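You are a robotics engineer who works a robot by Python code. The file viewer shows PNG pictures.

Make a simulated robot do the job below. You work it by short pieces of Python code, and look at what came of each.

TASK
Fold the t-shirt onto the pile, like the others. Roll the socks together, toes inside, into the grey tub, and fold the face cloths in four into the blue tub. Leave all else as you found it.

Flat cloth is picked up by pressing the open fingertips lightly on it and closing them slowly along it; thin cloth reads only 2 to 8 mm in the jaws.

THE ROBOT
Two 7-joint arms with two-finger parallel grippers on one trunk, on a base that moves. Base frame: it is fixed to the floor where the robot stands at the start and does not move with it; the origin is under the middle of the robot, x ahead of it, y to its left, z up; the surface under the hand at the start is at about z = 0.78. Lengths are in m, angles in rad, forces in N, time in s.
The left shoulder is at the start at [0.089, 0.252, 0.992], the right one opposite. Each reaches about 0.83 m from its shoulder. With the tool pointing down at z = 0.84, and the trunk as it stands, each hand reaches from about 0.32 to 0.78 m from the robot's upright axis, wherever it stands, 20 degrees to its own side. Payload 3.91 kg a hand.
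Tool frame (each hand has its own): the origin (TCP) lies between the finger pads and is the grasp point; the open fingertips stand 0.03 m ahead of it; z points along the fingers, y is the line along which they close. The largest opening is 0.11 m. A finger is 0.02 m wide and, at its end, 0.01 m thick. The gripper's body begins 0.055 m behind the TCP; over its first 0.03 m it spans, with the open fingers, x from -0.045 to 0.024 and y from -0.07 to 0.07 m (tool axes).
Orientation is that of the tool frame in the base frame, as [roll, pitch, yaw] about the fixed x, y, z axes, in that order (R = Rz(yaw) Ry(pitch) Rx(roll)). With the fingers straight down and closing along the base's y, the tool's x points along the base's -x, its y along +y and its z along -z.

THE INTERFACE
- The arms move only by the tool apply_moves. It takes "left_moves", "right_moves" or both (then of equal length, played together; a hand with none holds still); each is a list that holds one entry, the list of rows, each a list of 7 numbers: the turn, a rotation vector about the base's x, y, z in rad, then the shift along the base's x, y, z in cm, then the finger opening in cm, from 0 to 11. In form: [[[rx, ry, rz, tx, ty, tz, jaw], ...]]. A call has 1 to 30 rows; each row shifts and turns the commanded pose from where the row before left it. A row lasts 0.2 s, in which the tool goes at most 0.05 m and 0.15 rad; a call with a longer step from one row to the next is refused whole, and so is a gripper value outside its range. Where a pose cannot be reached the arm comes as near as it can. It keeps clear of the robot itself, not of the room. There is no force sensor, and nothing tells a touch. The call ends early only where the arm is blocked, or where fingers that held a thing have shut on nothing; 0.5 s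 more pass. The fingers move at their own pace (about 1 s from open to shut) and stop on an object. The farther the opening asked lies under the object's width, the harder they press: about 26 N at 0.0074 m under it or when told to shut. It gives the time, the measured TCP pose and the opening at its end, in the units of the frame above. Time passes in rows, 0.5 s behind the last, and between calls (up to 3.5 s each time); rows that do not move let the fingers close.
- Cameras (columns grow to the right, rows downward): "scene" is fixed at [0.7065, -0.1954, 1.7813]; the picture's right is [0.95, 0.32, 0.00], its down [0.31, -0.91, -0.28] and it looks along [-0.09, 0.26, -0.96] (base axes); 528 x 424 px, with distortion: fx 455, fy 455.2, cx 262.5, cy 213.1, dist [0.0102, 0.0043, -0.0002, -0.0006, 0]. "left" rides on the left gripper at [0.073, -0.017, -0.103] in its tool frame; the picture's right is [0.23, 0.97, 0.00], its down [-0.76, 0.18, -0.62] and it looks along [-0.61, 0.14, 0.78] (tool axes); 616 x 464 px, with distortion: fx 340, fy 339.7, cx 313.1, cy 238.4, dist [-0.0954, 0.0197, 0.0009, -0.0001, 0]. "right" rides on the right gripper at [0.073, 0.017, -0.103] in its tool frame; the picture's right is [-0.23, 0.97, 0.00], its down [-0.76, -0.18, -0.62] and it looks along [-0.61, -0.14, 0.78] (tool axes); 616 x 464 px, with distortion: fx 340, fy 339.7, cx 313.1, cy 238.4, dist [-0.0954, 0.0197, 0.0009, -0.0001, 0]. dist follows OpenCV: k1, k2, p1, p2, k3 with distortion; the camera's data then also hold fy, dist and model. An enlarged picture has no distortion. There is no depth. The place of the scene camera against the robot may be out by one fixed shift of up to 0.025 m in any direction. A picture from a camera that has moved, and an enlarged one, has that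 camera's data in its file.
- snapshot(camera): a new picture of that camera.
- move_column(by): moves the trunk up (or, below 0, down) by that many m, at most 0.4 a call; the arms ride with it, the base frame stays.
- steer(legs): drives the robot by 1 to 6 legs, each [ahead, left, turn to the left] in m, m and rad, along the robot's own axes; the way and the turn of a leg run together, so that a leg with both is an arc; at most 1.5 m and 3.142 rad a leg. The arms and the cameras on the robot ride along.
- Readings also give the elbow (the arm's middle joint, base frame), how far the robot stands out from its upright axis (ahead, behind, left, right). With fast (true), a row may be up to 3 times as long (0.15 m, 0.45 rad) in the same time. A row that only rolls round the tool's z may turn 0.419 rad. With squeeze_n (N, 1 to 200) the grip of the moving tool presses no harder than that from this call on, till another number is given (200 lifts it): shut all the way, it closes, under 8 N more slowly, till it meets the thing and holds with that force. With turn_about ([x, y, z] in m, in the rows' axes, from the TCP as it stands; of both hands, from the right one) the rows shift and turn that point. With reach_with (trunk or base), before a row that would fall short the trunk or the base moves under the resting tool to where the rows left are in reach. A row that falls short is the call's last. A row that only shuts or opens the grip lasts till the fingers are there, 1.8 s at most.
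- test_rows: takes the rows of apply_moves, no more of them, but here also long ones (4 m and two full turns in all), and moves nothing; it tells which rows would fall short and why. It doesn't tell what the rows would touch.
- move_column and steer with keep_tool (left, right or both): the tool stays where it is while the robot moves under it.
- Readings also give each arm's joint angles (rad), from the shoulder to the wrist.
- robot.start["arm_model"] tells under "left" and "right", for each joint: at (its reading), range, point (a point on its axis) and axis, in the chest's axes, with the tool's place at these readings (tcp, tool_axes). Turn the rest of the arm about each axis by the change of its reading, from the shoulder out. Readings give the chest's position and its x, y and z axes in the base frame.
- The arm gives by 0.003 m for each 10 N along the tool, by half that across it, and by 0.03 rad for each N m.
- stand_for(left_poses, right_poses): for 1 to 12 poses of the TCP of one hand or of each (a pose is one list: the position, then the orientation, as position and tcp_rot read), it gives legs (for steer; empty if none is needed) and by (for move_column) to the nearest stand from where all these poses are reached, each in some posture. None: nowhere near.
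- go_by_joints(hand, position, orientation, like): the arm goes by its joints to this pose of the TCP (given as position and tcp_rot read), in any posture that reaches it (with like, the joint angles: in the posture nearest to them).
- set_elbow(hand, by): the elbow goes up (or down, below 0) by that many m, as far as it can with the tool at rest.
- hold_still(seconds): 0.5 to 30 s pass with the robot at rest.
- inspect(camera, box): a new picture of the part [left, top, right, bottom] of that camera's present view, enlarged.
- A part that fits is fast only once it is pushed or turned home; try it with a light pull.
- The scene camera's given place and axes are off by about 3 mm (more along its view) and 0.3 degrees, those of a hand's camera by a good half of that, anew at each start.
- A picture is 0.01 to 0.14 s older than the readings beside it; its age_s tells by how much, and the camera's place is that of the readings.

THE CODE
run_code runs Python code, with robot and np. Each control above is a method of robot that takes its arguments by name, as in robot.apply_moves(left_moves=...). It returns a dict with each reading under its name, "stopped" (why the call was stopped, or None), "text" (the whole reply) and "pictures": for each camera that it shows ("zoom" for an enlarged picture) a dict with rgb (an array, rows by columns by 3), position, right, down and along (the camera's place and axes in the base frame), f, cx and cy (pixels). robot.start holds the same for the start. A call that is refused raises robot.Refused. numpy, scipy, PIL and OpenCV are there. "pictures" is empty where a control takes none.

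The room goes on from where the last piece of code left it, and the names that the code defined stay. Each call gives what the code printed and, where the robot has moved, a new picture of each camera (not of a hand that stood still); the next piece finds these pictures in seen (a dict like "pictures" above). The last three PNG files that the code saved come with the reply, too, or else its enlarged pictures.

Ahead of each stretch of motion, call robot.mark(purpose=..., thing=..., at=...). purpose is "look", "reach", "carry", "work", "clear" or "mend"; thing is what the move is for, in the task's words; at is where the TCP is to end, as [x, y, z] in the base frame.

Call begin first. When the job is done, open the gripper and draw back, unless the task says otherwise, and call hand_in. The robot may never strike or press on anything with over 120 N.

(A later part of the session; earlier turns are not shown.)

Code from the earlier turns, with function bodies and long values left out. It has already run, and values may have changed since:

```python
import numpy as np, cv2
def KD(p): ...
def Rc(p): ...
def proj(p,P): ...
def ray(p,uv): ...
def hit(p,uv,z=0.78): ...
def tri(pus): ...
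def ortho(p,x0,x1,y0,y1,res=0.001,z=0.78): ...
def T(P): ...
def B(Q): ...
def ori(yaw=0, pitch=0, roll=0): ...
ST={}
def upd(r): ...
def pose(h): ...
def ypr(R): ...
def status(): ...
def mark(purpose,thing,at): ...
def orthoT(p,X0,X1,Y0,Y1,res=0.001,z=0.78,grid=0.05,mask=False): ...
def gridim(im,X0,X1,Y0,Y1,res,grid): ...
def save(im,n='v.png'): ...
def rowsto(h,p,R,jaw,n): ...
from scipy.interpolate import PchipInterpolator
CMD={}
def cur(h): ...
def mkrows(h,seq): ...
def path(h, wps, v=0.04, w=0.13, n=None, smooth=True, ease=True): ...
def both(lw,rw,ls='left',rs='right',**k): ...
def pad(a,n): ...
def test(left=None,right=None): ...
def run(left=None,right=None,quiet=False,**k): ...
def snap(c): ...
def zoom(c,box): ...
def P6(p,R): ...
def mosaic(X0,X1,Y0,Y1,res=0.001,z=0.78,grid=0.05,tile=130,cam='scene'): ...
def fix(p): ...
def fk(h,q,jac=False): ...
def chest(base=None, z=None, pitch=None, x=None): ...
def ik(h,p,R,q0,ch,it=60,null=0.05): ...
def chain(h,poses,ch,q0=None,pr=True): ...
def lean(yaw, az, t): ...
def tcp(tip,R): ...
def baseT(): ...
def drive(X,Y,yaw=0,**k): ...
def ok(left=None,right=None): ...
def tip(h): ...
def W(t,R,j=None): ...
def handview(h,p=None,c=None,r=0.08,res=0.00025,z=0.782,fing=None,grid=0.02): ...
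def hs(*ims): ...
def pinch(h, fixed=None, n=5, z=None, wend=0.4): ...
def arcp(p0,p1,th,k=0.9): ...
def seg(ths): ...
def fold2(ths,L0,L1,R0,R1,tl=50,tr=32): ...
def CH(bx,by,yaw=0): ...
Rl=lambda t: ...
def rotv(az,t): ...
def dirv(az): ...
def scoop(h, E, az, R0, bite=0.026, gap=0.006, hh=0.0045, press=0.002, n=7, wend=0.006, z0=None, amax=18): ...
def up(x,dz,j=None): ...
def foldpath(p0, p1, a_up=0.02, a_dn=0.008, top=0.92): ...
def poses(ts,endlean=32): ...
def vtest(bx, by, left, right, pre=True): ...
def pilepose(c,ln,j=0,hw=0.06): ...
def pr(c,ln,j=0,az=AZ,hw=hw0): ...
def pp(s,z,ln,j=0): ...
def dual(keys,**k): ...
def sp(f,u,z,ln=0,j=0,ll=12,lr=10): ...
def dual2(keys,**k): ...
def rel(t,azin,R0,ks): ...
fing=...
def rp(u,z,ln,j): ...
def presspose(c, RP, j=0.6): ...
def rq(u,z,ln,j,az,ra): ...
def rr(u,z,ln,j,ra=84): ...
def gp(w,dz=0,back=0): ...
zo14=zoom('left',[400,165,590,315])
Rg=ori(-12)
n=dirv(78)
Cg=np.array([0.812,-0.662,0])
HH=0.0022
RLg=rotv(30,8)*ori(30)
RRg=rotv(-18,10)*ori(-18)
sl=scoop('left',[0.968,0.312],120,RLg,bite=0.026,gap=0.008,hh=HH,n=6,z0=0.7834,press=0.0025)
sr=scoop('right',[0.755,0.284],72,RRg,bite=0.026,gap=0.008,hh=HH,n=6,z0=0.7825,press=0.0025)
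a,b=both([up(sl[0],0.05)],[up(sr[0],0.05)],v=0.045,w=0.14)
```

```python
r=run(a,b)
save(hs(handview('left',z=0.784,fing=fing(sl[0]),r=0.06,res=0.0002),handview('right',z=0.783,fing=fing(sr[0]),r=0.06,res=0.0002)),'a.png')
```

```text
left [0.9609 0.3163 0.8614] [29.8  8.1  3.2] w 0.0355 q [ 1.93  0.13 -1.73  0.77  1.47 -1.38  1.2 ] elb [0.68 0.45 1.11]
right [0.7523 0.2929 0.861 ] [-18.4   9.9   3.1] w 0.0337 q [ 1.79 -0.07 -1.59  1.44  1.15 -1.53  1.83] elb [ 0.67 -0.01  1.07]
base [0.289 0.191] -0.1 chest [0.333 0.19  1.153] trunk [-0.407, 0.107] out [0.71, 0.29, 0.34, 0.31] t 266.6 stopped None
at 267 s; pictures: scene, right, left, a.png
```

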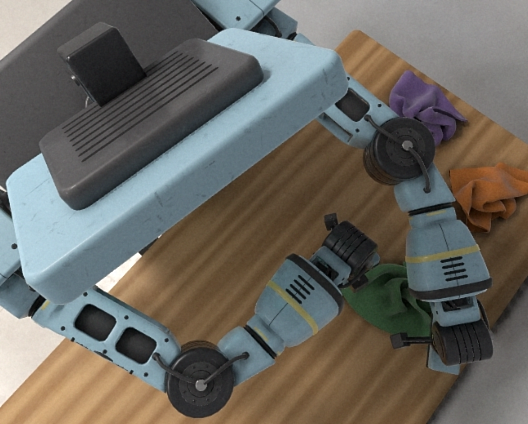

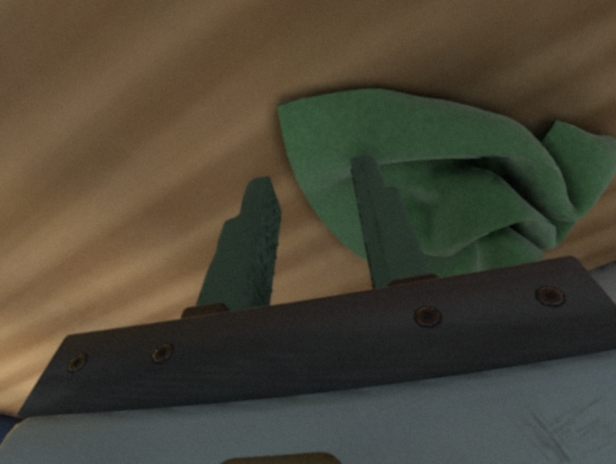

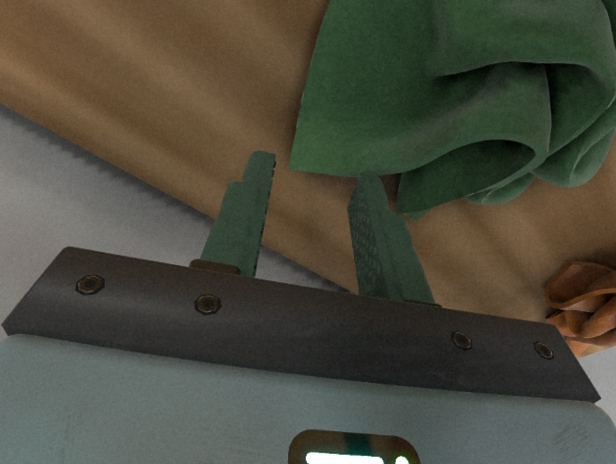

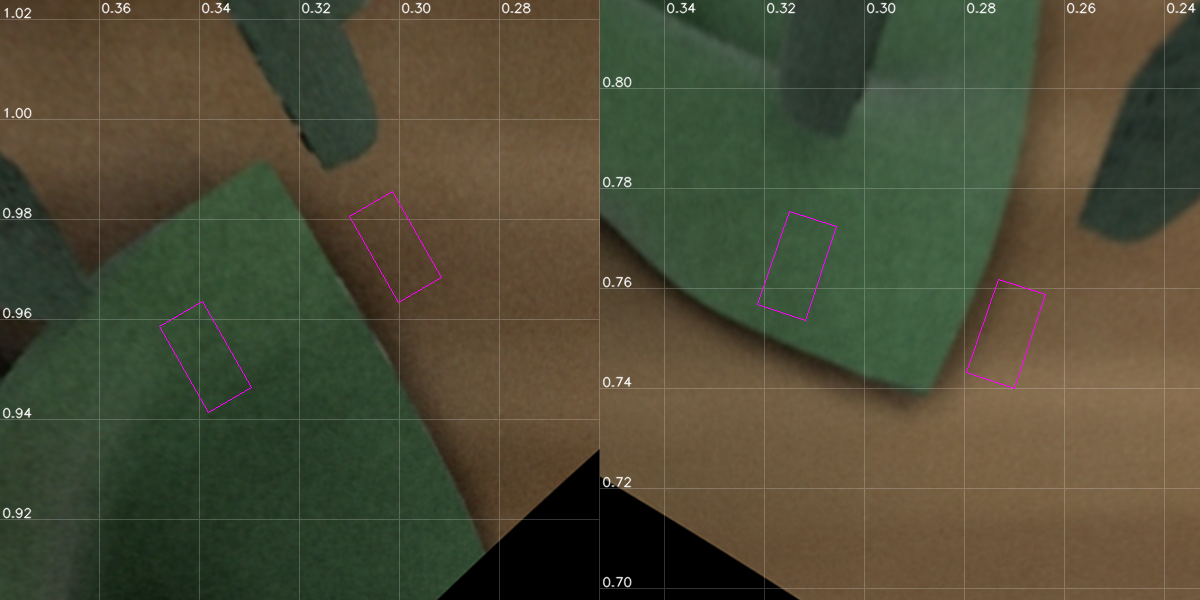

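```python
RRg=rotv(-22,10)*ori(-22)
sl=scoop('left',[0.972,0.3155],120,RLg,bite=0.026,gap=0.008,hh=HH,n=6,z0=0.7834,press=0.0025)
sr=scoop('right',[0.757,0.279],68,RRg,bite=0.026,gap=0.008,hh=HH,n=6,z0=0.7825,press=0.0025)
def grab(sl,sr,what,v=0.02):
    h_=[(h,s) for h,s in(('left',sl),('right',sr)) if s]
    if sl and sr: a,b=both([up(sl[0],0.012),sl[0]],[up(sr[0],0.012),sr[0]],v=v)
    else: a=path('left',[up(sl[0],0.012),sl[0]],v=v) if sl else None; b=path('right',[up(sr[0],0.012),sr[0]],v=v) if sr else None
    mark('reach',what,h_[0][1][-1][0])
    r=run(a+[sl[0]]+sl[1:]+[sl[-1]] if sl else None,b+[sr[0]]+sr[1:]+[sr[-1]] if sr else None)
    for h,s in h_: print(h,'press',round(float(pose(h)[0][2]-s[-1][0][2]),4),'tip',tip(h).round(4),'w',ST[h+'_width'])
    save(hs(*[zoom(h,[200,70,440,250])['rgb'] for h,s in h_]),'a.png')
grab(sl,sr,'green face cloth')
```

```text
left off by [ 0.0006 -0.0006  0.0029] 0.004
left [0.9598 0.3287 0.8149] [28.9  8.   9. ] w 0.0041 q [ 1.83  0.   -1.74  0.5   1.43 -1.38  1.08] elb [0.68 0.41 1.08]
right [0.7587 0.299  0.8134] [-23.8   9.8   9.6] w 0.0027 q [ 1.7  -0.05 -1.63  1.42  1.03 -1.38  1.92] elb [ 0.66 -0.02  1.04]
base [0.289 0.191] -0.1 chest [0.332 0.19  1.154] trunk [-0.407, 0.107] out [0.72, 0.29, 0.31, 0.31] t 270.1 stopped None
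left press 0.0029 tip [0.9612 0.3348 0.7856] w 0.0041
right press 0.0025 tip [0.7654 0.3016 0.7843] w 0.0027
at 270 s; pictures: scene, right, left, a.png
```

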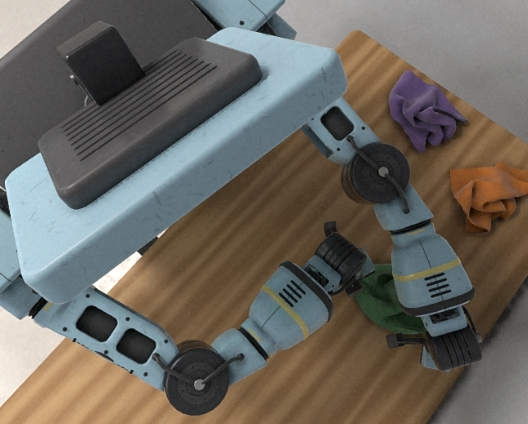

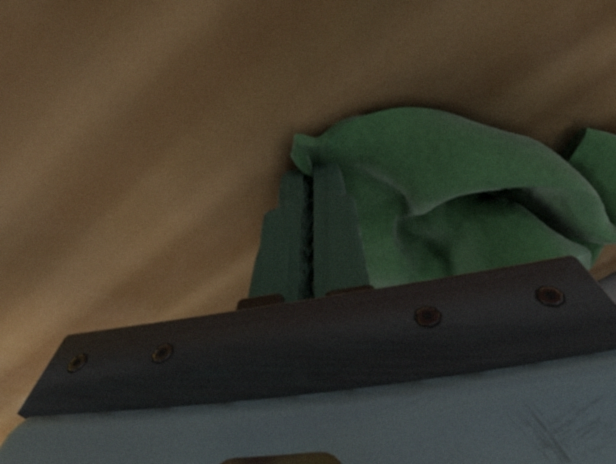

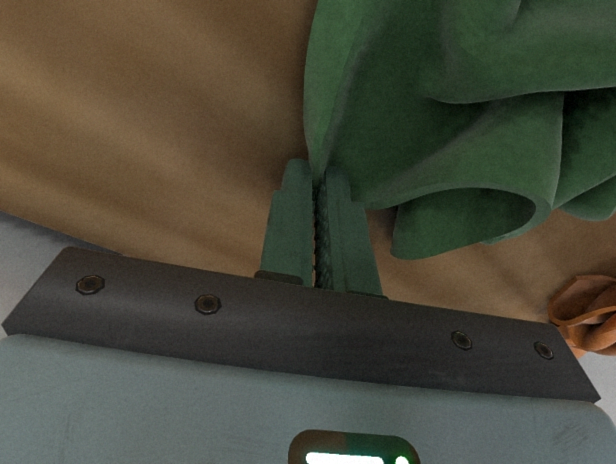

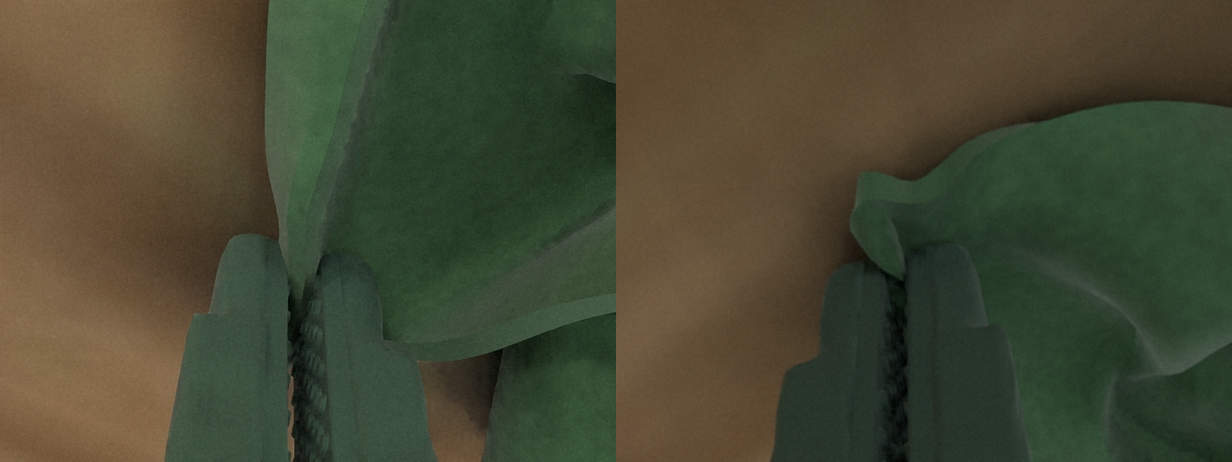

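```python
lib9=r'''
def pair(c,phi,hw,ln=0,j=0,yl=0,yr=0,tl=0,tr=0,dz=0.001):
    # two hands on one cloth edge. phi: direction from the right hand to the left. ln>0: fingers lean to phi-90 (ahead)
    d=dirv(phi);c=np.array(c,float)
    return (W(c+d*hw+[0,0,dz],rotv(phi-90,ln)*rotv(phi+yl,tl)*ori(phi+yl),j),W(c-d*hw-[0,0,dz],rotv(phi-90,ln)*rotv(phi+yr,tr)*ori(phi+yr),j))
def pairpath(K,v=0.035,w=7.5,ease=True):
    # K rows: x,y,z,phi,hw,ln,jaw,yl,yr,tl,tr
    K=np.array(K,float);D=np.diff(K,axis=0)
    d=[max((np.linalg.norm(x[:3])+abs(np.radians(x[3]))*0.11+abs(x[4]))/v,np.hypot(max(abs(x[3]+x[7]),abs(x[3]+x[8])),abs(x[5])+max(abs(x[9]),abs(x[10])))/w,0.5) for x in D]
    s=np.r_[0,np.cumsum(d)];f=PchipInterpolator(s,K);N=int(np.ceil(s[-1]))+1
    while True:
        wt=np.ones(N)
        if ease and N>3: wt[0]=0.6;wt[-1]=0.5
        q=[pair(k[:3],*k[3:]) for k in f(np.r_[0,np.minimum(np.cumsum(wt)/wt.sum()*s[-1],s[-1])])]
        if all(np.linalg.norm(q[i+1][h][0]-q[i][h][0])<0.047 and (q[i+1][h][1]*q[i][h][1].inv()).magnitude()<0.142 for i in range(N) for h in(0,1)): break
        N+=1
    return [x[0] for x in q[1:]],[x[1] for x in q[1:]]
'''
open('lib9.py','w').write(lib9);exec(lib9)
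tl0,tr0=tip('left'),tip('right');c0=(tl0+tr0)/2;d=tl0-tr0;phi0=np.degrees(np.arctan2(d[1],d[0]));hw0=np.linalg.norm(d[:2])/2;print(c0,phi0,hw0)
K=[[*c0,phi0,hw0,-9,0,30-phi0,-22-phi0,8,10],
   [c0[0]-0.005,c0[1]+0.005,0.84,phi0+2,0.101,-6,0,15,-22,6,8],
   [0.835,0.31,0.93,28,0.104,0,0,6,-8,3,4],
   [0.78,0.26,1.02,62,0.105,0,0,0,0,0,0],
   [0.74,0.20,1.06,90,0.105,0,0,0,0,0,0]]
a,b=pairpath(K);print(len(a))
mark('work','green face cloth',a[-1][0])
if ok(a,b): r=run(a,b)
```

```text
[0.86328855 0.31816535 0.78490437] 9.62369477051146 0.09931493914275273
17
every row is in reach
left [0.7402 0.3051 1.0907] [90.1  0.1 -0. ] w 0.0041 q [ 2.38  0.56 -1.59  1.85  1.9  -1.65  2.88] elb [0.63 0.59 1.25]
right [0.7404 0.096  1.0898] [90.  -0.   0.1] w 0.0026 q [ 2.25  0.48 -1.43  1.81  1.82 -1.76 -0.21] elb [ 0.65 -0.19  1.22]
base [0.289 0.191] -0.1 chest [0.333 0.19  1.153] trunk [-0.407, 0.107] out [0.51, 0.29, 0.46, 0.44] t 274.2 stopped None
at 274 s; pictures: scene, right, left
```

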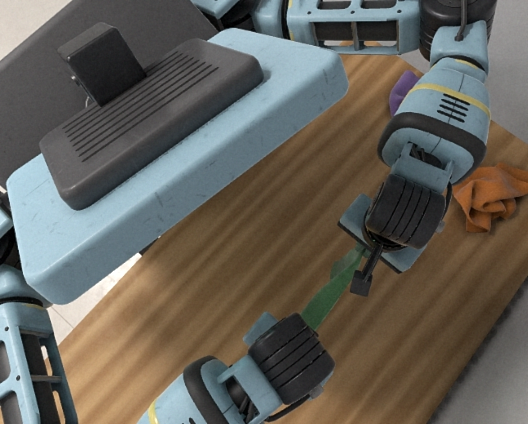

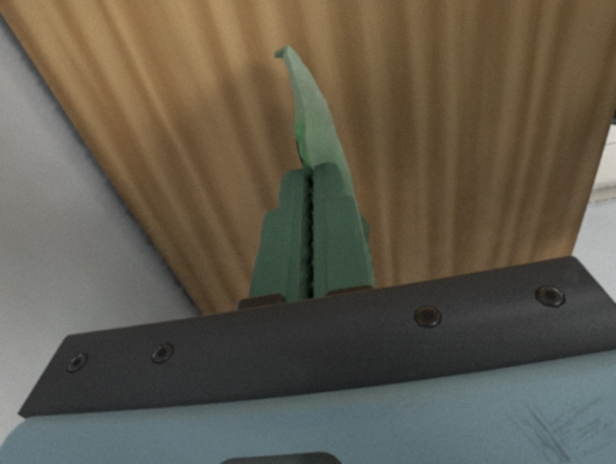

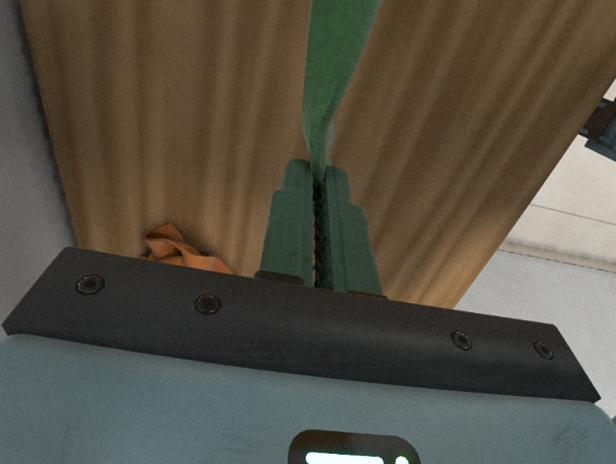

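```python
def layfold(F,phi,sg,endlean,hw=0.105,L=0.235,bite=0.024):
    # F: where the free edge's middle is to lie; sg=+1: lay away from me and fold back toward me
    d=dirv(phi-90)*sg;F=np.r_[F[:2],0];H=(L+bite)/2
    ks=[(-0.025,0.785+L+0.012,0),(0.0,0.785+L-0.008,-4),(0.06,0.785+L-0.05,-10),(H+0.008,0.785+L-H+0.008,0),(H-0.04,0.785+L-H-0.022,endlean*0.45),(bite+0.012,0.825,endlean*0.85),(bite,0.803,endlean)]
    return [[*(F+d*u+[0,0,z]),phi,hw,sg*ln,0,0,0,0,0] for u,z,ln in ks]
res=[]
for sg,el in((1,42),(-1,32)):
  for phi in (55,65,75,85):
    for cx in (0.72,0.76,0.80,0.84):
      for cy in (0.16,0.22,0.28):
        F=np.array([cx,cy,0])-dirv(phi-90)*sg*0.065
        K=layfold(F,phi,sg,el);q=[pair(k[:3],*k[3:]) for k in (K[0],K[3],K[-1])]
        _,o1=chain('left',[x[0] for x in q],chest(),pr=False);_,o2=chain('right',[x[1] for x in q],chest(),pr=False)
        res.append((round(min(o1[:,1].min(),o2[:,1].min()),2),round(max(o1[:,0].max(),o2[:,0].max()),3),sg,phi,cx,cy))
for x in sorted(res,reverse=True)[:14]: print(x)
```

```text
(np.float64(0.36), np.float64(0.0), 1, 85, 0.84, 0.28)
(np.float64(0.36), np.float64(0.0), 1, 75, 0.84, 0.28)
(np.float64(0.36), np.float64(0.0), 1, 75, 0.84, 0.22)
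(np.float64(0.36), np.float64(0.0), 1, 75, 0.84, 0.16)
(np.float64(0.33), np.float64(0.0), 1, 65, 0.84, 0.22)
(np.float64(0.32), np.float64(0.0), 1, 85, 0.84, 0.22)
(np.float64(0.32), np.float64(0.0), 1, 65, 0.84, 0.28)
(np.float64(0.31), np.float64(0.0), 1, 75, 0.8, 0.22)
(np.float64(0.31), np.float64(0.0), 1, 65, 0.8, 0.22)
(np.float64(0.31), np.float64(0.0), 1, 55, 0.84, 0.22)
(np.float64(0.3), np.float64(0.0), 1, 75, 0.8, 0.28)
(np.float64(0.3), np.float64(0.0), 1, 55, 0.8, 0.16)
(np.float64(0.29), np.float64(0.0), 1, 75, 0.8, 0.16)
(np.float64(0.29), np.float64(0.0), 1, 65, 0.84, 0.16)
at 274 s; pictures: none, as the robot has not moved
```

```python
PHI=72;dF=dirv(PHI-90);F=np.array([0.757,0.235,0]);hw=0.105
K0=[[0.74,0.20,1.06,90,hw,0,0,0,0,0,0]]
def kk(u,z,ln,j=0): return [*(F+dF*u+[0,0,z]),PHI,hw,ln,j,0,0,0,0]
K1=[kk(-0.06,1.04,-3),kk(-0.04,1.012,-6),kk(0.02,0.992,-10),kk(0.085,0.945,-8),kk(0.135,0.898,0)]
K2=[kk(0.09,0.872,18),kk(0.04,0.828,35),kk(0.024,0.803,42)]
ok(*pairpath(K0+K1+K2,v=0.045,w=8))
a,b=pairpath(K0+K1,v=0.03)
mark('work','green face cloth',a[-1][0])
if ok(a,b):
    r=run(a,b);save(mosaic(0.64,1.0,0.02,0.42,0.0005,z=0.785),'a.png')
```

```text
every row is in reach
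every row is in reach
left [0.9176 0.2935 0.9286] [71.9 -0.   0.5] w 0.0041 q [ 2.05  0.24 -1.71  1.03  1.66 -1.48  2.05] elb [0.68 0.49 1.15]
right [0.8529 0.0942 0.9277] [72.2 -0.1  0. ] w 0.0026 q [ 2.01  0.36 -1.63  1.4   1.57 -1.5  -0.23] elb [ 0.67 -0.15  1.14]
base [0.289 0.191] -0.1 chest [0.333 0.19  1.154] trunk [-0.407, 0.107] out [0.69, 0.29, 0.38, 0.41] t 280.4 stopped None
at 281 s; pictures: scene, right, left, a.png
```

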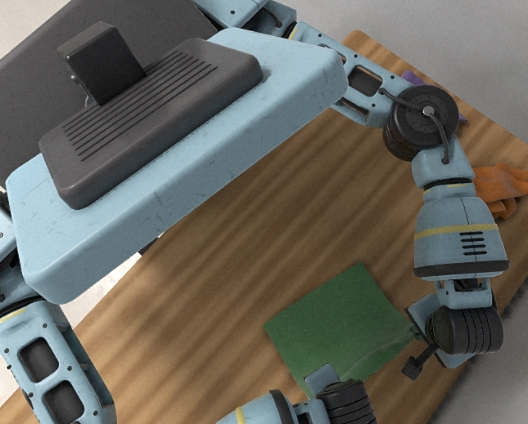

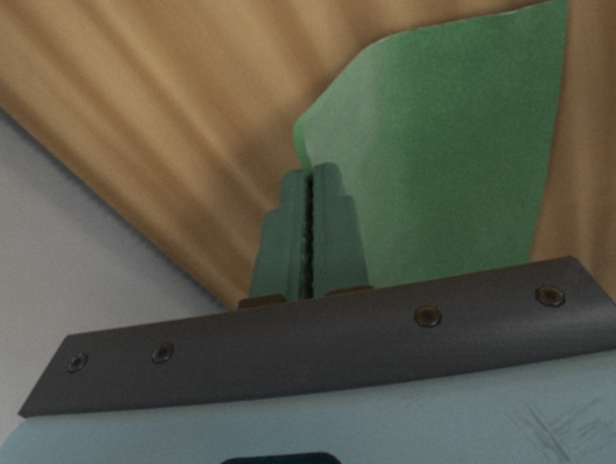

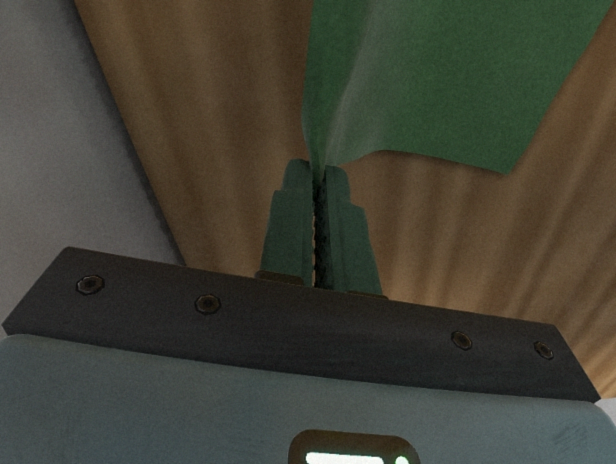

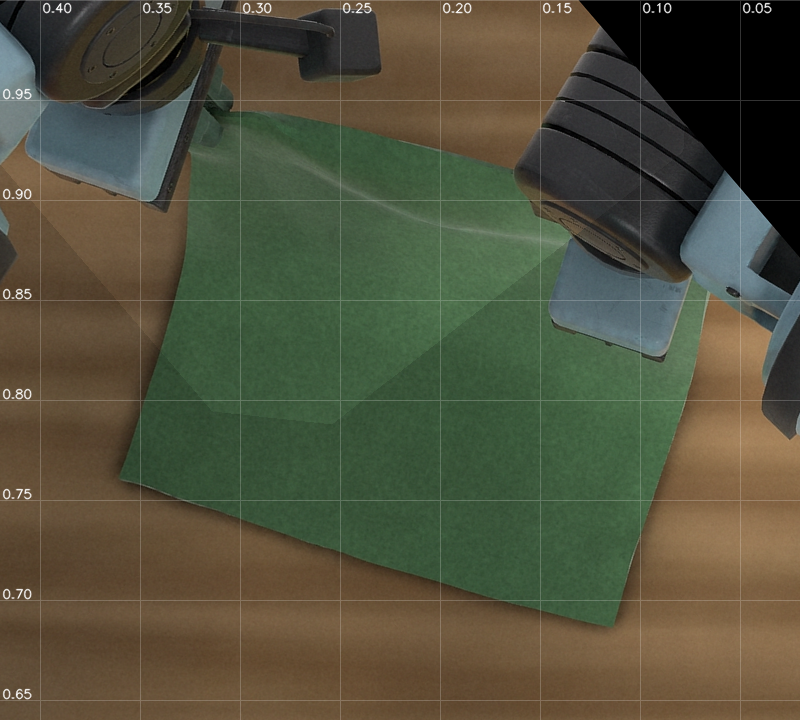

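```python
Kc=kk(0.135,0.898,0)
PHI=73;dF=dirv(PHI-90);dL=dirv(PHI);F=np.array([0.7205,0.2385,0]);hw=0.106
K2=[kk(0.115,0.888,14),kk(0.06,0.85,30),kk(0.028,0.818,40),kk(0.021,0.806,42)]
a,b=pairpath([Kc]+K2,v=0.022)
mark('work','green face cloth',a[-1][0])
if ok(a,b):
    r=run(a,b);save(mosaic(0.64,0.94,0.04,0.40,0.0004,z=0.79,grid=0.02),'a.png')
    save(hs(zoom('left',[200,70,440,250])['rgb'],zoom('right',[200,70,440,250])['rgb']),'b.png')
```

```text
every row is in reach
left [0.7524 0.3395 0.8292] [ 73.3   0.2 -41.8] w 0.0039 q [ 1.61  0.85 -1.74  2.23  0.32 -1.17  2.97] elb [0.57 0.67 1.04]
right [0.6908 0.1382 0.8281] [ 73.2   0.1 -42.1] w 0.0026 q [ 1.88  0.16 -2.05  2.11  0.66 -1.76  0.82] elb [ 0.68 -0.09  1.08]
base [0.289 0.191] -0.1 chest [0.333 0.19  1.154] trunk [-0.407, 0.107] out [0.49, 0.29, 0.55, 0.35] t 283.5 stopped None
at 284 s; pictures: scene, right, left, a.png, b.png
```

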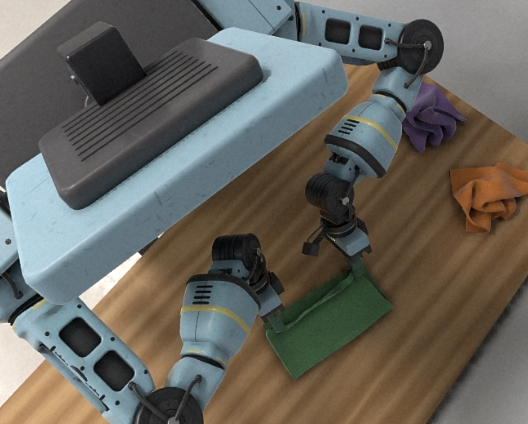

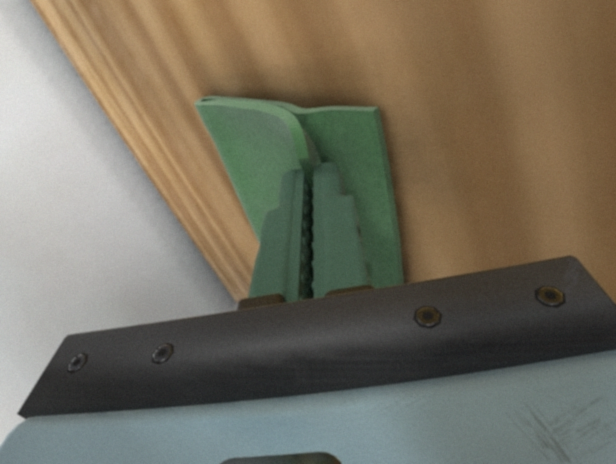

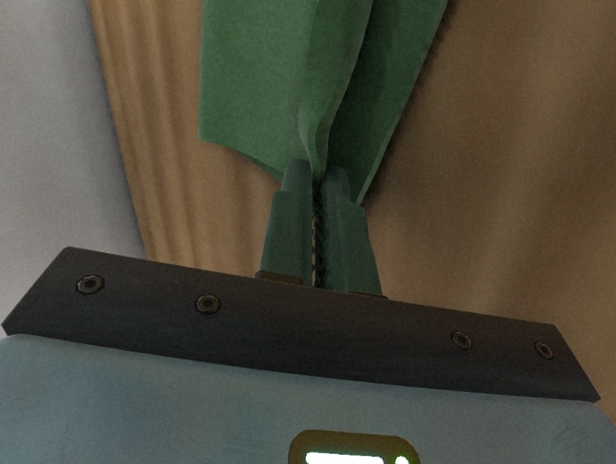

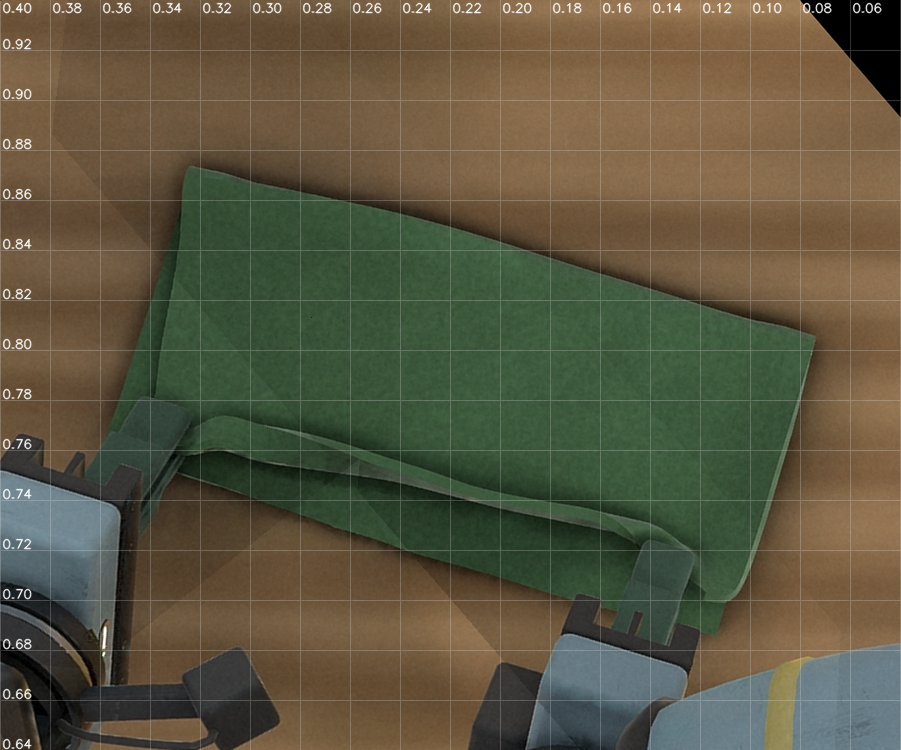

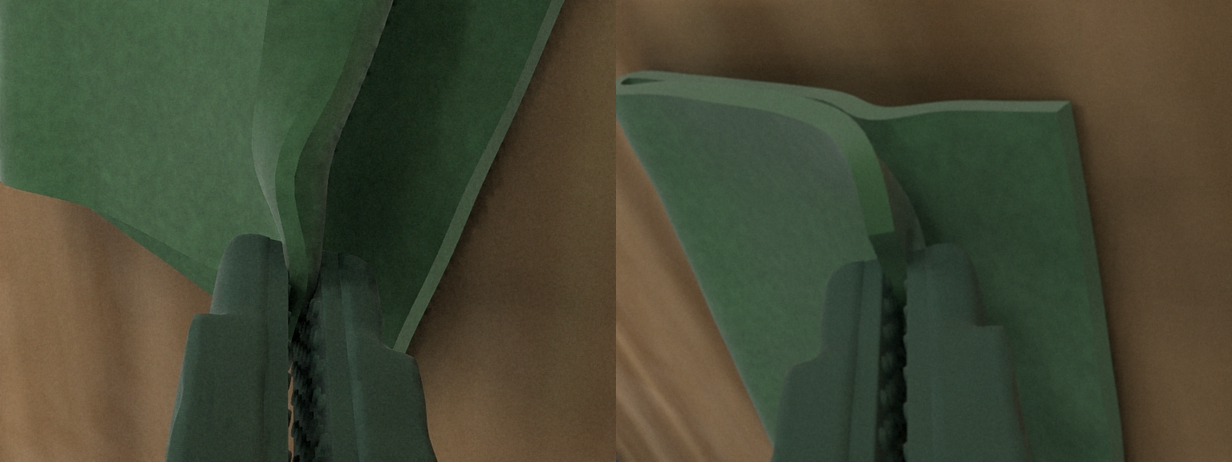

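```python
status()
import inspect as _i
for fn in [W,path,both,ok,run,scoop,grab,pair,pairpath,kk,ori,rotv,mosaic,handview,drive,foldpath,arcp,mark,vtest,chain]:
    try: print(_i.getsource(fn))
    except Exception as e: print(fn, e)
import glob; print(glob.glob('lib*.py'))
```

```text
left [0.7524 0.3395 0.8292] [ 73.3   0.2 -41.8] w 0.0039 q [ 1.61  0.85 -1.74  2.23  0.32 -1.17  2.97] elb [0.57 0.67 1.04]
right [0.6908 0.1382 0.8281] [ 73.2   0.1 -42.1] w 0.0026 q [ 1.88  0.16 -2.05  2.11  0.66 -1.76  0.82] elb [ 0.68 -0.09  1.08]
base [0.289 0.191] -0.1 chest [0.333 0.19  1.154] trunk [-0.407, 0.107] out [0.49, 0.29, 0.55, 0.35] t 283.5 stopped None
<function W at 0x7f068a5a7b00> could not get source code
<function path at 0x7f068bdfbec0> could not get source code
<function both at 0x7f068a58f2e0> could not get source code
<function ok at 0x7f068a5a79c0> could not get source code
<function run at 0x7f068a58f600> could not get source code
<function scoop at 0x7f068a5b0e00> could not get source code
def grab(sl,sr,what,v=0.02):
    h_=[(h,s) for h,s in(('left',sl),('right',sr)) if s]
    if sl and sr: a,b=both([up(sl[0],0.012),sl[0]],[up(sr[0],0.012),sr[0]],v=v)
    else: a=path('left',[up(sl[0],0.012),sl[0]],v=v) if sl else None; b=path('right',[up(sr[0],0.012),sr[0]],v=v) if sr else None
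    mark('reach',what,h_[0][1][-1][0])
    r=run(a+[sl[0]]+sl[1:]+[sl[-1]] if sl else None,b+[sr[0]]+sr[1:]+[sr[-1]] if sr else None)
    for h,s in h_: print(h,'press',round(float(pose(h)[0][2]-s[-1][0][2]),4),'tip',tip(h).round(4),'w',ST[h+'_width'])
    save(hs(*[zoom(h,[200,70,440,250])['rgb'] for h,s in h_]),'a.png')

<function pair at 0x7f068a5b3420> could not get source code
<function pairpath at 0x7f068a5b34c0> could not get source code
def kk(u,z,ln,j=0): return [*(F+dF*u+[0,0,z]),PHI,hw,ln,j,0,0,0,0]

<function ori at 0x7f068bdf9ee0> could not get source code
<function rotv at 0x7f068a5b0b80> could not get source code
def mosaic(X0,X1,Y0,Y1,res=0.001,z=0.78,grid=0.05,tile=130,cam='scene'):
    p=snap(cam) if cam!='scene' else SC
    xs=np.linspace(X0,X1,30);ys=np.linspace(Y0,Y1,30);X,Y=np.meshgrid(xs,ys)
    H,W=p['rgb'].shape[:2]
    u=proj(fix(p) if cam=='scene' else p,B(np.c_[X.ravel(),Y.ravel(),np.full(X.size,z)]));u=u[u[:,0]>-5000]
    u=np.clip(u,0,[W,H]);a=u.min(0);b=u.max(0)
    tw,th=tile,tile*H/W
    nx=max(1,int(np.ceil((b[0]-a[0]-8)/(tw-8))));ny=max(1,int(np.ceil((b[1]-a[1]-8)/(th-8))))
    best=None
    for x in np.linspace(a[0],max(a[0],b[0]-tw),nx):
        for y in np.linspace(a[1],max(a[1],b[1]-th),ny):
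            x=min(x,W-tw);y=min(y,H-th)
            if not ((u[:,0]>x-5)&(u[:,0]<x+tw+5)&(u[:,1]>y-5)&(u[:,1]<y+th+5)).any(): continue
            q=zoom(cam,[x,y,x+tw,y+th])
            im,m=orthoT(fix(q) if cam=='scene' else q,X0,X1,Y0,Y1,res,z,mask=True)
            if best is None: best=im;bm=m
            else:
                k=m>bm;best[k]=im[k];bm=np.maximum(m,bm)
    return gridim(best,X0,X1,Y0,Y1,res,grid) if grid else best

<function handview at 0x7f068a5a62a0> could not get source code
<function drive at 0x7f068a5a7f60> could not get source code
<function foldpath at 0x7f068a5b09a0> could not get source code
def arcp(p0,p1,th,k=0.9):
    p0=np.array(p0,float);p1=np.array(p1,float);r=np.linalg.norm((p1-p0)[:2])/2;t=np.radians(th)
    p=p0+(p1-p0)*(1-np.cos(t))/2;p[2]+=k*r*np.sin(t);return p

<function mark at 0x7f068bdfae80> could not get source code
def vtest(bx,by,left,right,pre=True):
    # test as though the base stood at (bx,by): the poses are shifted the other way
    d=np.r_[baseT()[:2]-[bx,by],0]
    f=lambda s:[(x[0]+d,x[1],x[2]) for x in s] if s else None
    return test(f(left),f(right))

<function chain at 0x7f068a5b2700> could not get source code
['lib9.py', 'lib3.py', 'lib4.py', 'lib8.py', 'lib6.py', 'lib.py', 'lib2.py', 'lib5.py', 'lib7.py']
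at 284 s; pictures: none, as the robot has not moved
```

```python
save(mosaic(0.55,1.05,-0.05,0.9,0.001),'a.png')
save(hs(snap('left')['rgb'],snap('right')['rgb']),'b.png')
save(snap('scene')['rgb'],'c.png')
```

```text
at 284 s; pictures: a.png, b.png, c.png
```

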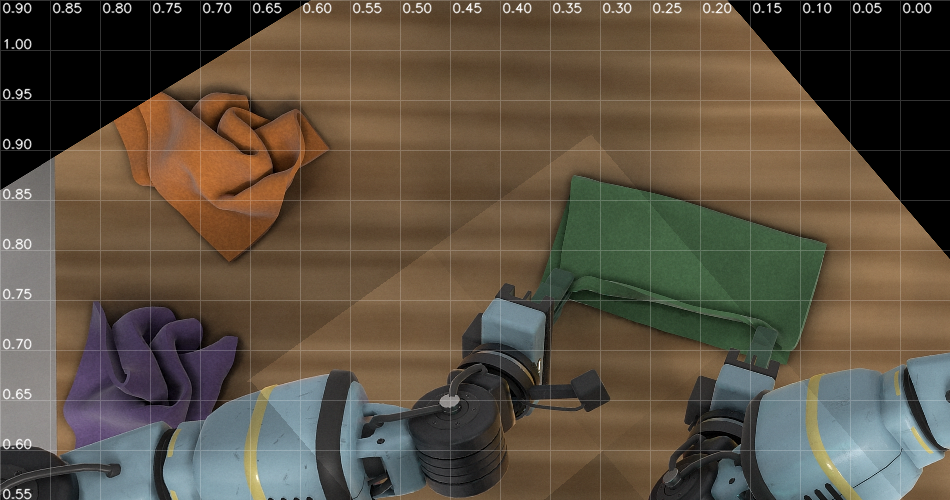

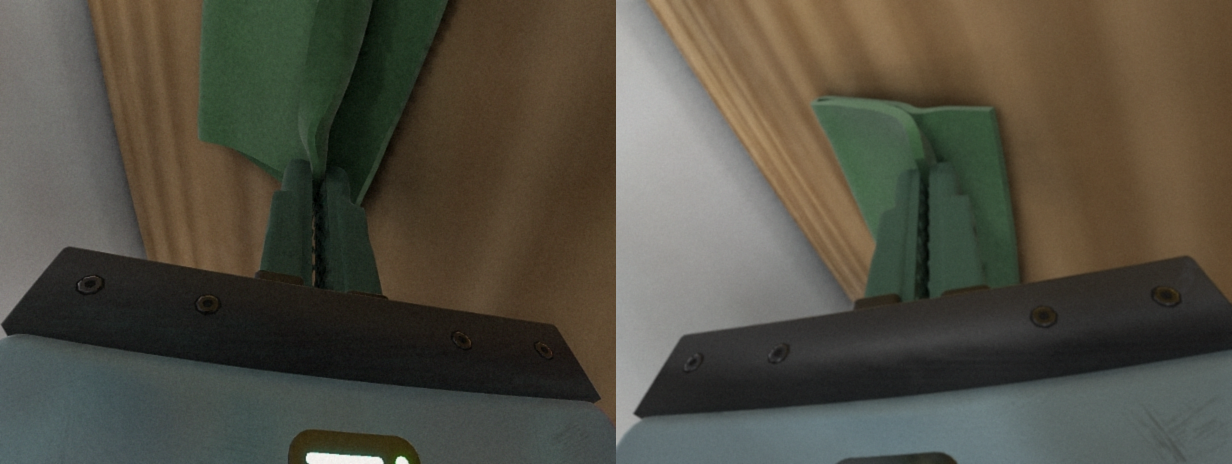

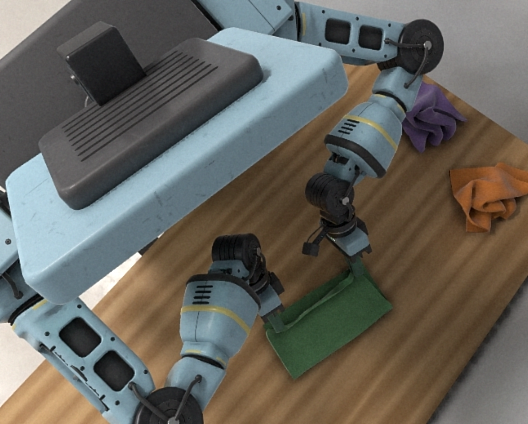

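```python
save(mosaic(0.63,0.93,0.03,0.42,0.0004,z=0.785,grid=0.02,tile=90),'a.png')
print(tip('left'),tip('right'),CMD)
```

```text
[0.77154463 0.3338154  0.8068368 ] [0.71007422 0.13240569 0.80583693] {'left': (array([0.75237702, 0.33959754, 0.82929434]), Rotation.from_matrix(array([[-2.92371705e-01, -7.10672931e-01,  6.39892781e-01],
                            [-9.56304756e-01,  2.17274519e-01, -1.95634856e-01],
                            [ 1.66533454e-16, -6.69130606e-01, -7.43144825e-01]])), np.float64(0.0)), 'right': (array([0.69039422, 0.13686094, 0.82729434]), Rotation.from_matrix(array([[-2.92371705e-01, -7.10672931e-01,  6.39892781e-01],
                            [-9.56304756e-01,  2.17274519e-01, -1.95634856e-01],
                            [ 1.66533454e-16, -6.69130606e-01, -7.43144825e-01]])), np.float64(0.0))}
at 284 s; pictures: a.png
```

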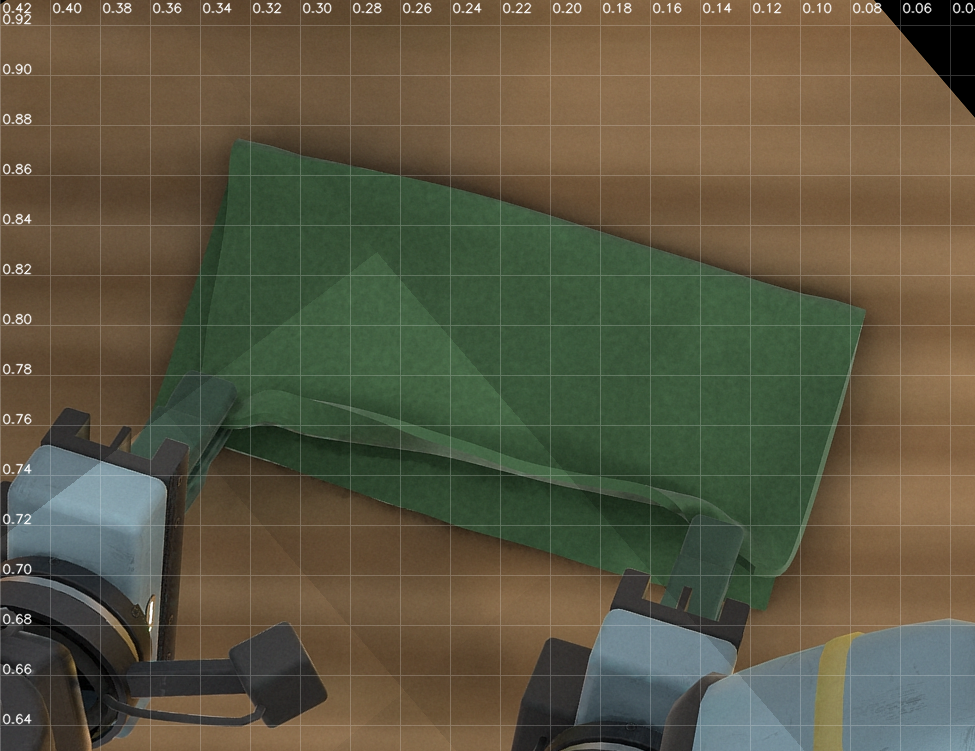

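```python
l0,r0=pair(F+dF*0.019+[0,0,0.802],PHI,hw,42)
l0=(l0[0]+dL*0.008,l0[1],0)
def release(x,back=0.045,rise=0.02,j=2.2):
    z=x[1].apply([0,0,1]);s=np.hypot(z[0],z[1])
    a=up(x,0.0045*s,1.3);b=up(x,(j/200-0.002)*s,j)
    return [a,a,b,b]+path(b,[(b[0]-z*back*0.55,b[1],j),(b[0]-z*back+[0,0,rise],b[1],j+0.6)],v=0.018)
a,b=both([l0],[r0],n=2)
ra,rb=release(l0),release(r0)
if ok(a+ra,b+rb):
    mark('work','face cloth (green)',l0[0]);run(a,b,quiet=True)
    mark('clear','face cloth (green)',ra[-1][0]);run(ra,rb)
    save(mosaic(0.63,0.93,0.03,0.42,0.0004,z=0.785,grid=0.02,tile=90),'a.png')
```

```text
every row is in reach
left [0.7244 0.3575 0.8843] [ 73.   -0.1 -42. ] w 0.027 q [ 1.42  0.96 -1.39  2.43  0.42 -1.32  2.79] elb [0.53 0.7  1.03]
right [0.6598 0.1468 0.8836] [ 73.    0.2 -42.1] w 0.0275 q [ 2.08  0.06 -2.04  2.25  0.89 -1.79  0.98] elb [ 0.68 -0.06  1.15]
base [0.289 0.191] -0.1 chest [0.333 0.19  1.153] trunk [-0.407, 0.107] out [0.47, 0.29, 0.57, 0.33] t 286.8 stopped None
at 287 s; pictures: scene, right, left, a.png
```

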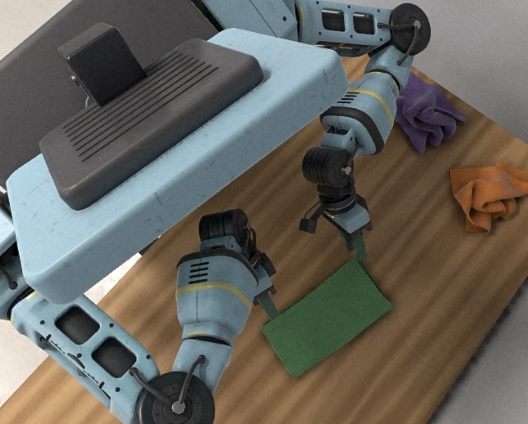

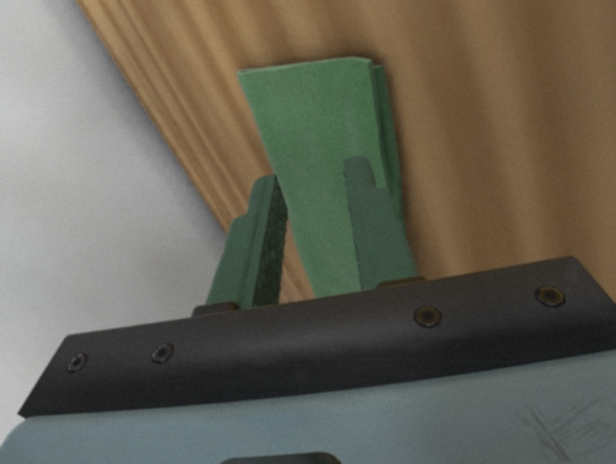

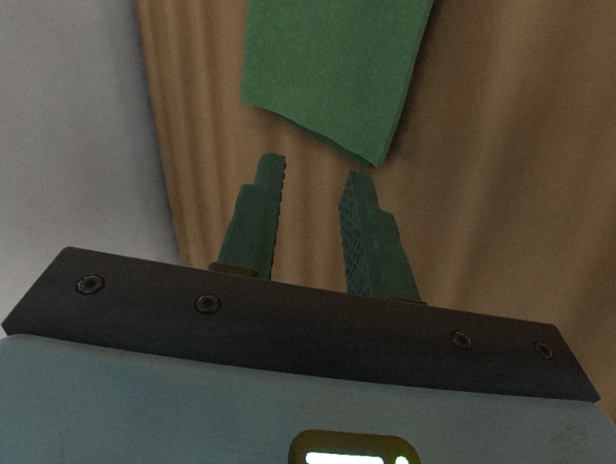

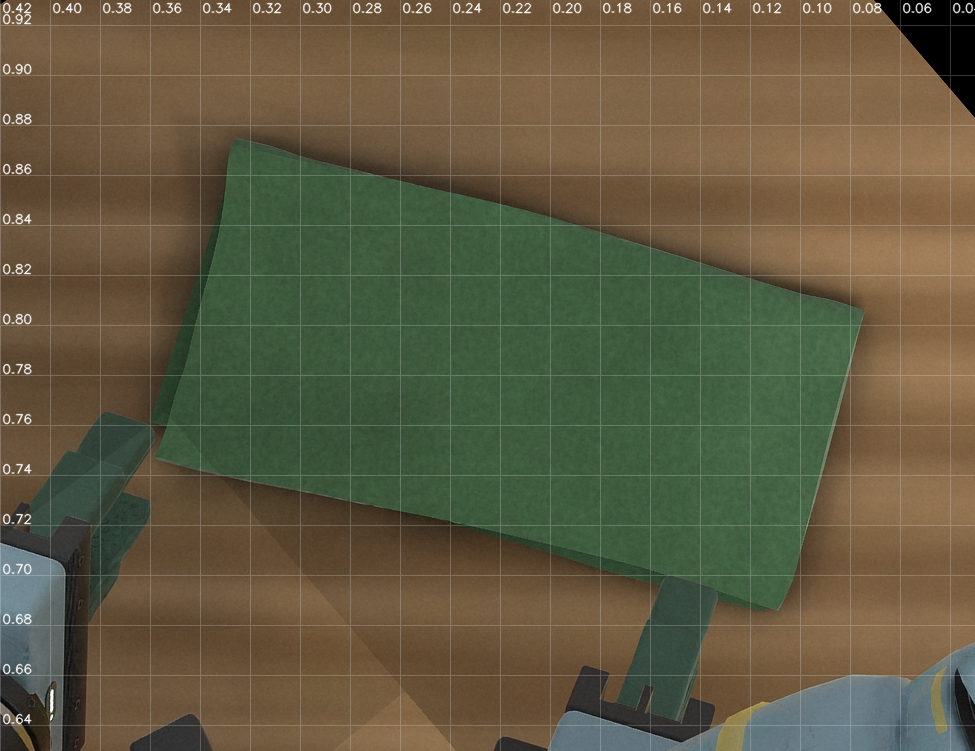

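```python
AZ=75.3;Er=np.array([0.746,0.092,0]);El=np.array([0.811,0.343,0])
s2=scoop('left',Er,AZ,ori(AZ-90),bite=0.026,gap=0.008,hh=0.0045,press=0.0025,wend=0.008,z0=0.782)
def tipof(x): return x[0]+0.03*x[1].apply([0,0,1])
def flip(s,El,az,R0,zend=0.808,lend=42,n=12,stop=0.020,top=0.92):
    p0=tipof(s[-1]);p1=np.array(El,float)-dirv(az)*stop;p1[2]=zend;f=foldpath(p0,p1,top=top)
    l0=np.degrees((s[-1][1]*R0.inv()).magnitude());out=[]
    for t in np.linspace(0,1,n+1)[1:]:
        ln=np.interp(t,[0,0.2,0.5,0.8,1],[l0,l0+2,-3,-32,-lend]);out.append(W(f(t),rotv(az,ln)*R0,0))
    return out
f2=flip(s2,El,AZ,ori(AZ-90))
for x in f2: print(tipof(x).round(3),ypr(x[1]).round(0))
Ef=(Er+El)/2
s3=scoop('right',Ef,AZ,ori(AZ-90),bite=0.028,gap=0.008,hh=0.012,z0=0.781)
tub=[W([0.846,-0.38,0.98],rotv(90,30)*ori(0),0),W([0.846,-0.42,0.88],rotv(90,30)*ori(0),0),W([0.846,-0.46,0.805],rotv(90,0)*ori(0),0)]
for by in(0.15,0.12,0.09):
    print(by);ch=CH(0.289,by,0)
    chain('left',[s2[0],s2[-1],f2[5],f2[-1]],ch);chain('right',[s3[0],s3[-1],up(s3[-1],0.15)]+tub,ch)
```

```text
[0.754 0.124 0.808] [-15.  -0.  17.]
[0.758 0.138 0.832] [-15.  -0.  18.]
[0.762 0.154 0.855] [-15.  -0.  15.]
[0.766 0.17  0.877] [-15.  -0.   9.]
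[0.771 0.19  0.893] [-15.  -0.   3.]
[0.778 0.216 0.898] [-15.  -0.  -3.]
[0.785 0.242 0.898] [-15.   0. -11.]
[0.79  0.26  0.883] [-15.  -0. -19.]
[0.794 0.277 0.866] [-15.  -0. -27.]
[0.798 0.294 0.848] [-15.  -0. -34.]
[0.803 0.311 0.829] [-15.   0. -38.]
[0.806 0.324 0.808] [-15.  -0. -42.]
0.15
l [0.75 0.1  0.81] [-15.   0.   6.] q [ 1.81 -0.   -1.75  1.4   1.35 -1.46  1.19] err 0.000 margin 0.40 j2 elb [0.68 0.37 1.07]
l [0.75 0.11 0.81] [-15.  -0.  16.] q [ 1.86 -0.09 -1.83  1.33  1.36 -1.56  1.22] err 0.000 margin 0.31 j2 elb [0.67 0.34 1.08]
l [0.78 0.22 0.93] [-15.  -0.  -3.] q [ 2.04  0.43 -1.67  1.71  1.6  -1.43  1.03] err 0.000 margin 0.57 j6 elb [0.67 0.51 1.15]
l [0.81 0.34 0.83] [-15.  -0. -42.] q [ 1.45  0.76 -1.19  1.42  1.9  -1.28  0.19] err 0.000 margin 0.73 j6 elb [0.57 0.61 1.01]
r [0.78 0.22 0.81] [-15.   0.  16.] q [ 1.64  0.14 -1.51  1.46  1.19 -1.26  1.57] err 0.000 margin 0.54 j2 elb [ 0.66 -0.12  1.02]
r [0.78 0.23 0.82] [-15.  -0.  18.] q [ 1.63  0.12 -1.49  1.44  1.18 -1.23  1.56] err 0.000 margin 0.52 j2 elb [ 0.66 -0.11  1.02]
r [0.78 0.23 0.97] [-15.  -0.  18.] q [ 1.98  0.15 -1.5   1.54  1.5  -1.32  1.65] err 0.000 margin 0.55 j2 elb [ 0.68 -0.12  1.13]
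r [ 0.85 -0.4   1.01] [ 0. -0. 30.] q [ 2.06  0.95 -1.52  0.6   2.02 -1.8  -0.28] err 0.000 margin 0.21 j6 elb [ 0.57 -0.36  1.15]
r [ 0.85 -0.44  0.91] [ 0. -0. 30.] q [ 1.88  0.72 -1.24  0.03  1.73 -1.8  -0.67] err 0.017 margin 0.00 j4 elb [ 0.62 -0.3   1.12]
r [ 0.85 -0.46  0.84] [ 0. -0.  0.] q [ 2.97 -0.4  -1.23  0.03  1.71 -1.36 -3.  ] err 1.279 margin 0.00 j1 elb [0.52 0.05 1.39]
0.12
l [0.75 0.1  0.81] [-15.   0.   6.] q [ 1.83  0.09 -1.76  1.5   1.34 -1.45  1.2 ] err 0.000 margin 0.49 j2 elb [0.68 0.37 1.07]
l [0.75 0.11 0.81] [-15.  -0.  16.] q [ 1.88 -0.   -1.85  1.44  1.36 -1.54  1.24] err 0.000 margin 0.40 j2 elb [0.68 0.34 1.09]
l [0.78 0.22 0.93] [-15.  -0.  -3.] q [ 2.04  0.51 -1.67  1.76  1.59 -1.44  0.99] err 0.000 margin 0.57 j6 elb [0.66 0.51 1.15]
l [0.81 0.34 0.83] [-15.  -0. -42.] q [ 1.44  0.81 -1.17  1.39  1.93 -1.31  0.12] err 0.000 margin 0.70 j6 elb [0.57 0.59 1.02]
r [0.78 0.22 0.81] [-15.   0.  16.] q [ 1.64  0.05 -1.51  1.37  1.19 -1.26  1.57] err 0.000 margin 0.45 j2 elb [ 0.66 -0.12  1.02]
r [0.78 0.23 0.82] [-15.  -0.  18.] q [ 1.64  0.03 -1.5   1.35  1.18 -1.23  1.56] err 0.000 margin 0.43 j2 elb [ 0.66 -0.11  1.02]
r [0.78 0.23 0.97] [-15.  -0.  18.] q [ 1.98  0.06 -1.5   1.45  1.49 -1.32  1.65] err 0.000 margin 0.46 j2 elb [ 0.68 -0.12  1.13]
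r [ 0.85 -0.4   1.01] [ 0. -0. 30.] q [ 2.04  1.02 -1.49  0.82  2.03 -1.73 -0.14] err 0.000 margin 0.27 j6 elb [ 0.55 -0.4   1.15]
r [ 0.85 -0.44  0.91] [ 0. -0. 30.] q [ 1.82  0.86 -1.33  0.39  1.91 -1.72 -0.46] err 0.000 margin 0.29 j6 elb [ 0.59 -0.36  1.1 ]
r [ 0.85 -0.46  0.84] [ 0. -0.  0.] q [ 1.72  0.99 -1.43  0.87  1.52 -1.38 -0.12] err 0.000 margin 0.63 j6 elb [ 0.55 -0.39  1.09]
0.09
l [0.75 0.1  0.81] [-15.   0.   6.] q [ 1.83  0.17 -1.77  1.58  1.33 -1.45  1.2 ] err 0.000 margin 0.56 j6 elb [0.68 0.37 1.07]
l [0.75 0.11 0.81] [-15.  -0.  16.] q [ 1.89  0.08 -1.86  1.53  1.35 -1.53  1.24] err 0.000 margin 0.48 j6 elb [0.68 0.34 1.09]
l [0.78 0.22 0.93] [-15.  -0.  -3.] q [ 2.04  0.59 -1.66  1.8   1.59 -1.44  0.95] err 0.000 margin 0.57 j6 elb [0.64 0.5  1.14]
l [0.81 0.34 0.83] [-15.  -0. -42.] q [ 1.44  0.85 -1.16  1.36  1.95 -1.34  0.06] err 0.000 margin 0.66 j6 elb [0.56 0.57 1.02]
r [0.78 0.22 0.81] [-15.   0.  16.] q [ 1.65 -0.04 -1.51  1.27  1.19 -1.25  1.56] err 0.000 margin 0.36 j2 elb [ 0.66 -0.12  1.02]
r [0.78 0.23 0.82] [-15.  -0.  18.] q [ 1.64 -0.06 -1.5   1.24  1.19 -1.22  1.55] err 0.000 margin 0.34 j2 elb [ 0.66 -0.11  1.02]
r [0.78 0.23 0.97] [-15.  -0.  18.] q [ 1.99 -0.04 -1.5   1.35  1.49 -1.32  1.65] err 0.000 margin 0.37 j2 elb [ 0.68 -0.12  1.13]
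r [ 0.85 -0.4   1.01] [ 0. -0. 30.] q [ 2.02  1.05 -1.46  0.97  2.03 -1.69 -0.03] err 0.000 margin 0.32 j6 elb [ 0.54 -0.44  1.15]
r [ 0.85 -0.44  0.91] [ 0. -0. 30.] q [ 1.78  0.97 -1.34  0.71  1.96 -1.63 -0.28] err 0.000 margin 0.38 j6 elb [ 0.56 -0.42  1.1 ]
r [ 0.85 -0.46  0.84] [ 0. -0.  0.] q [ 1.73  1.01 -1.45  1.01  1.51 -1.37 -0.01] err 0.000 margin 0.64 j6 elb [ 0.55 -0.43  1.09]
at 287 s; pictures: none, as the robot has not moved
```

```python
mark('reach','face cloth (green)',s2[0][0])
drive(0.289,0.08)
rw=W([0.72,-0.13,0.92],rotv(AZ,10)*ori(AZ-90),3.6)
a,b=both([up(s2[0],0.045)],[rw],v=0.045,w=0.14)
if ok(a,b):
    run(a,b)
    save(handview('left',c=[0.76,0.11],r=0.09,z=0.786,fing=fing(s2[0])),'a.png')
```

```text
base [ 0.289  0.079 -0.325]
every row is in reach
left [0.7474 0.0966 0.8569] [-14.8   0.2   6.1] w 0.033 q [ 1.83  0.23 -1.64  1.66  1.34 -1.57  1.19] elb [0.68 0.38 1.08]
right [ 0.719  -0.1364  0.9495] [-14.9  -0.2  10. ] w 0.0366 q [ 1.96  0.99 -1.52  2.13  1.57 -1.41  1.4 ] elb [ 0.56 -0.44  1.13]
base [0.289 0.079] -0.3 chest [0.332 0.08  1.154] trunk [-0.407, 0.107] out [0.5, 0.29, 0.36, 0.58] t 291.8 stopped None
at 292 s; pictures: scene, right, left, a.png
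```

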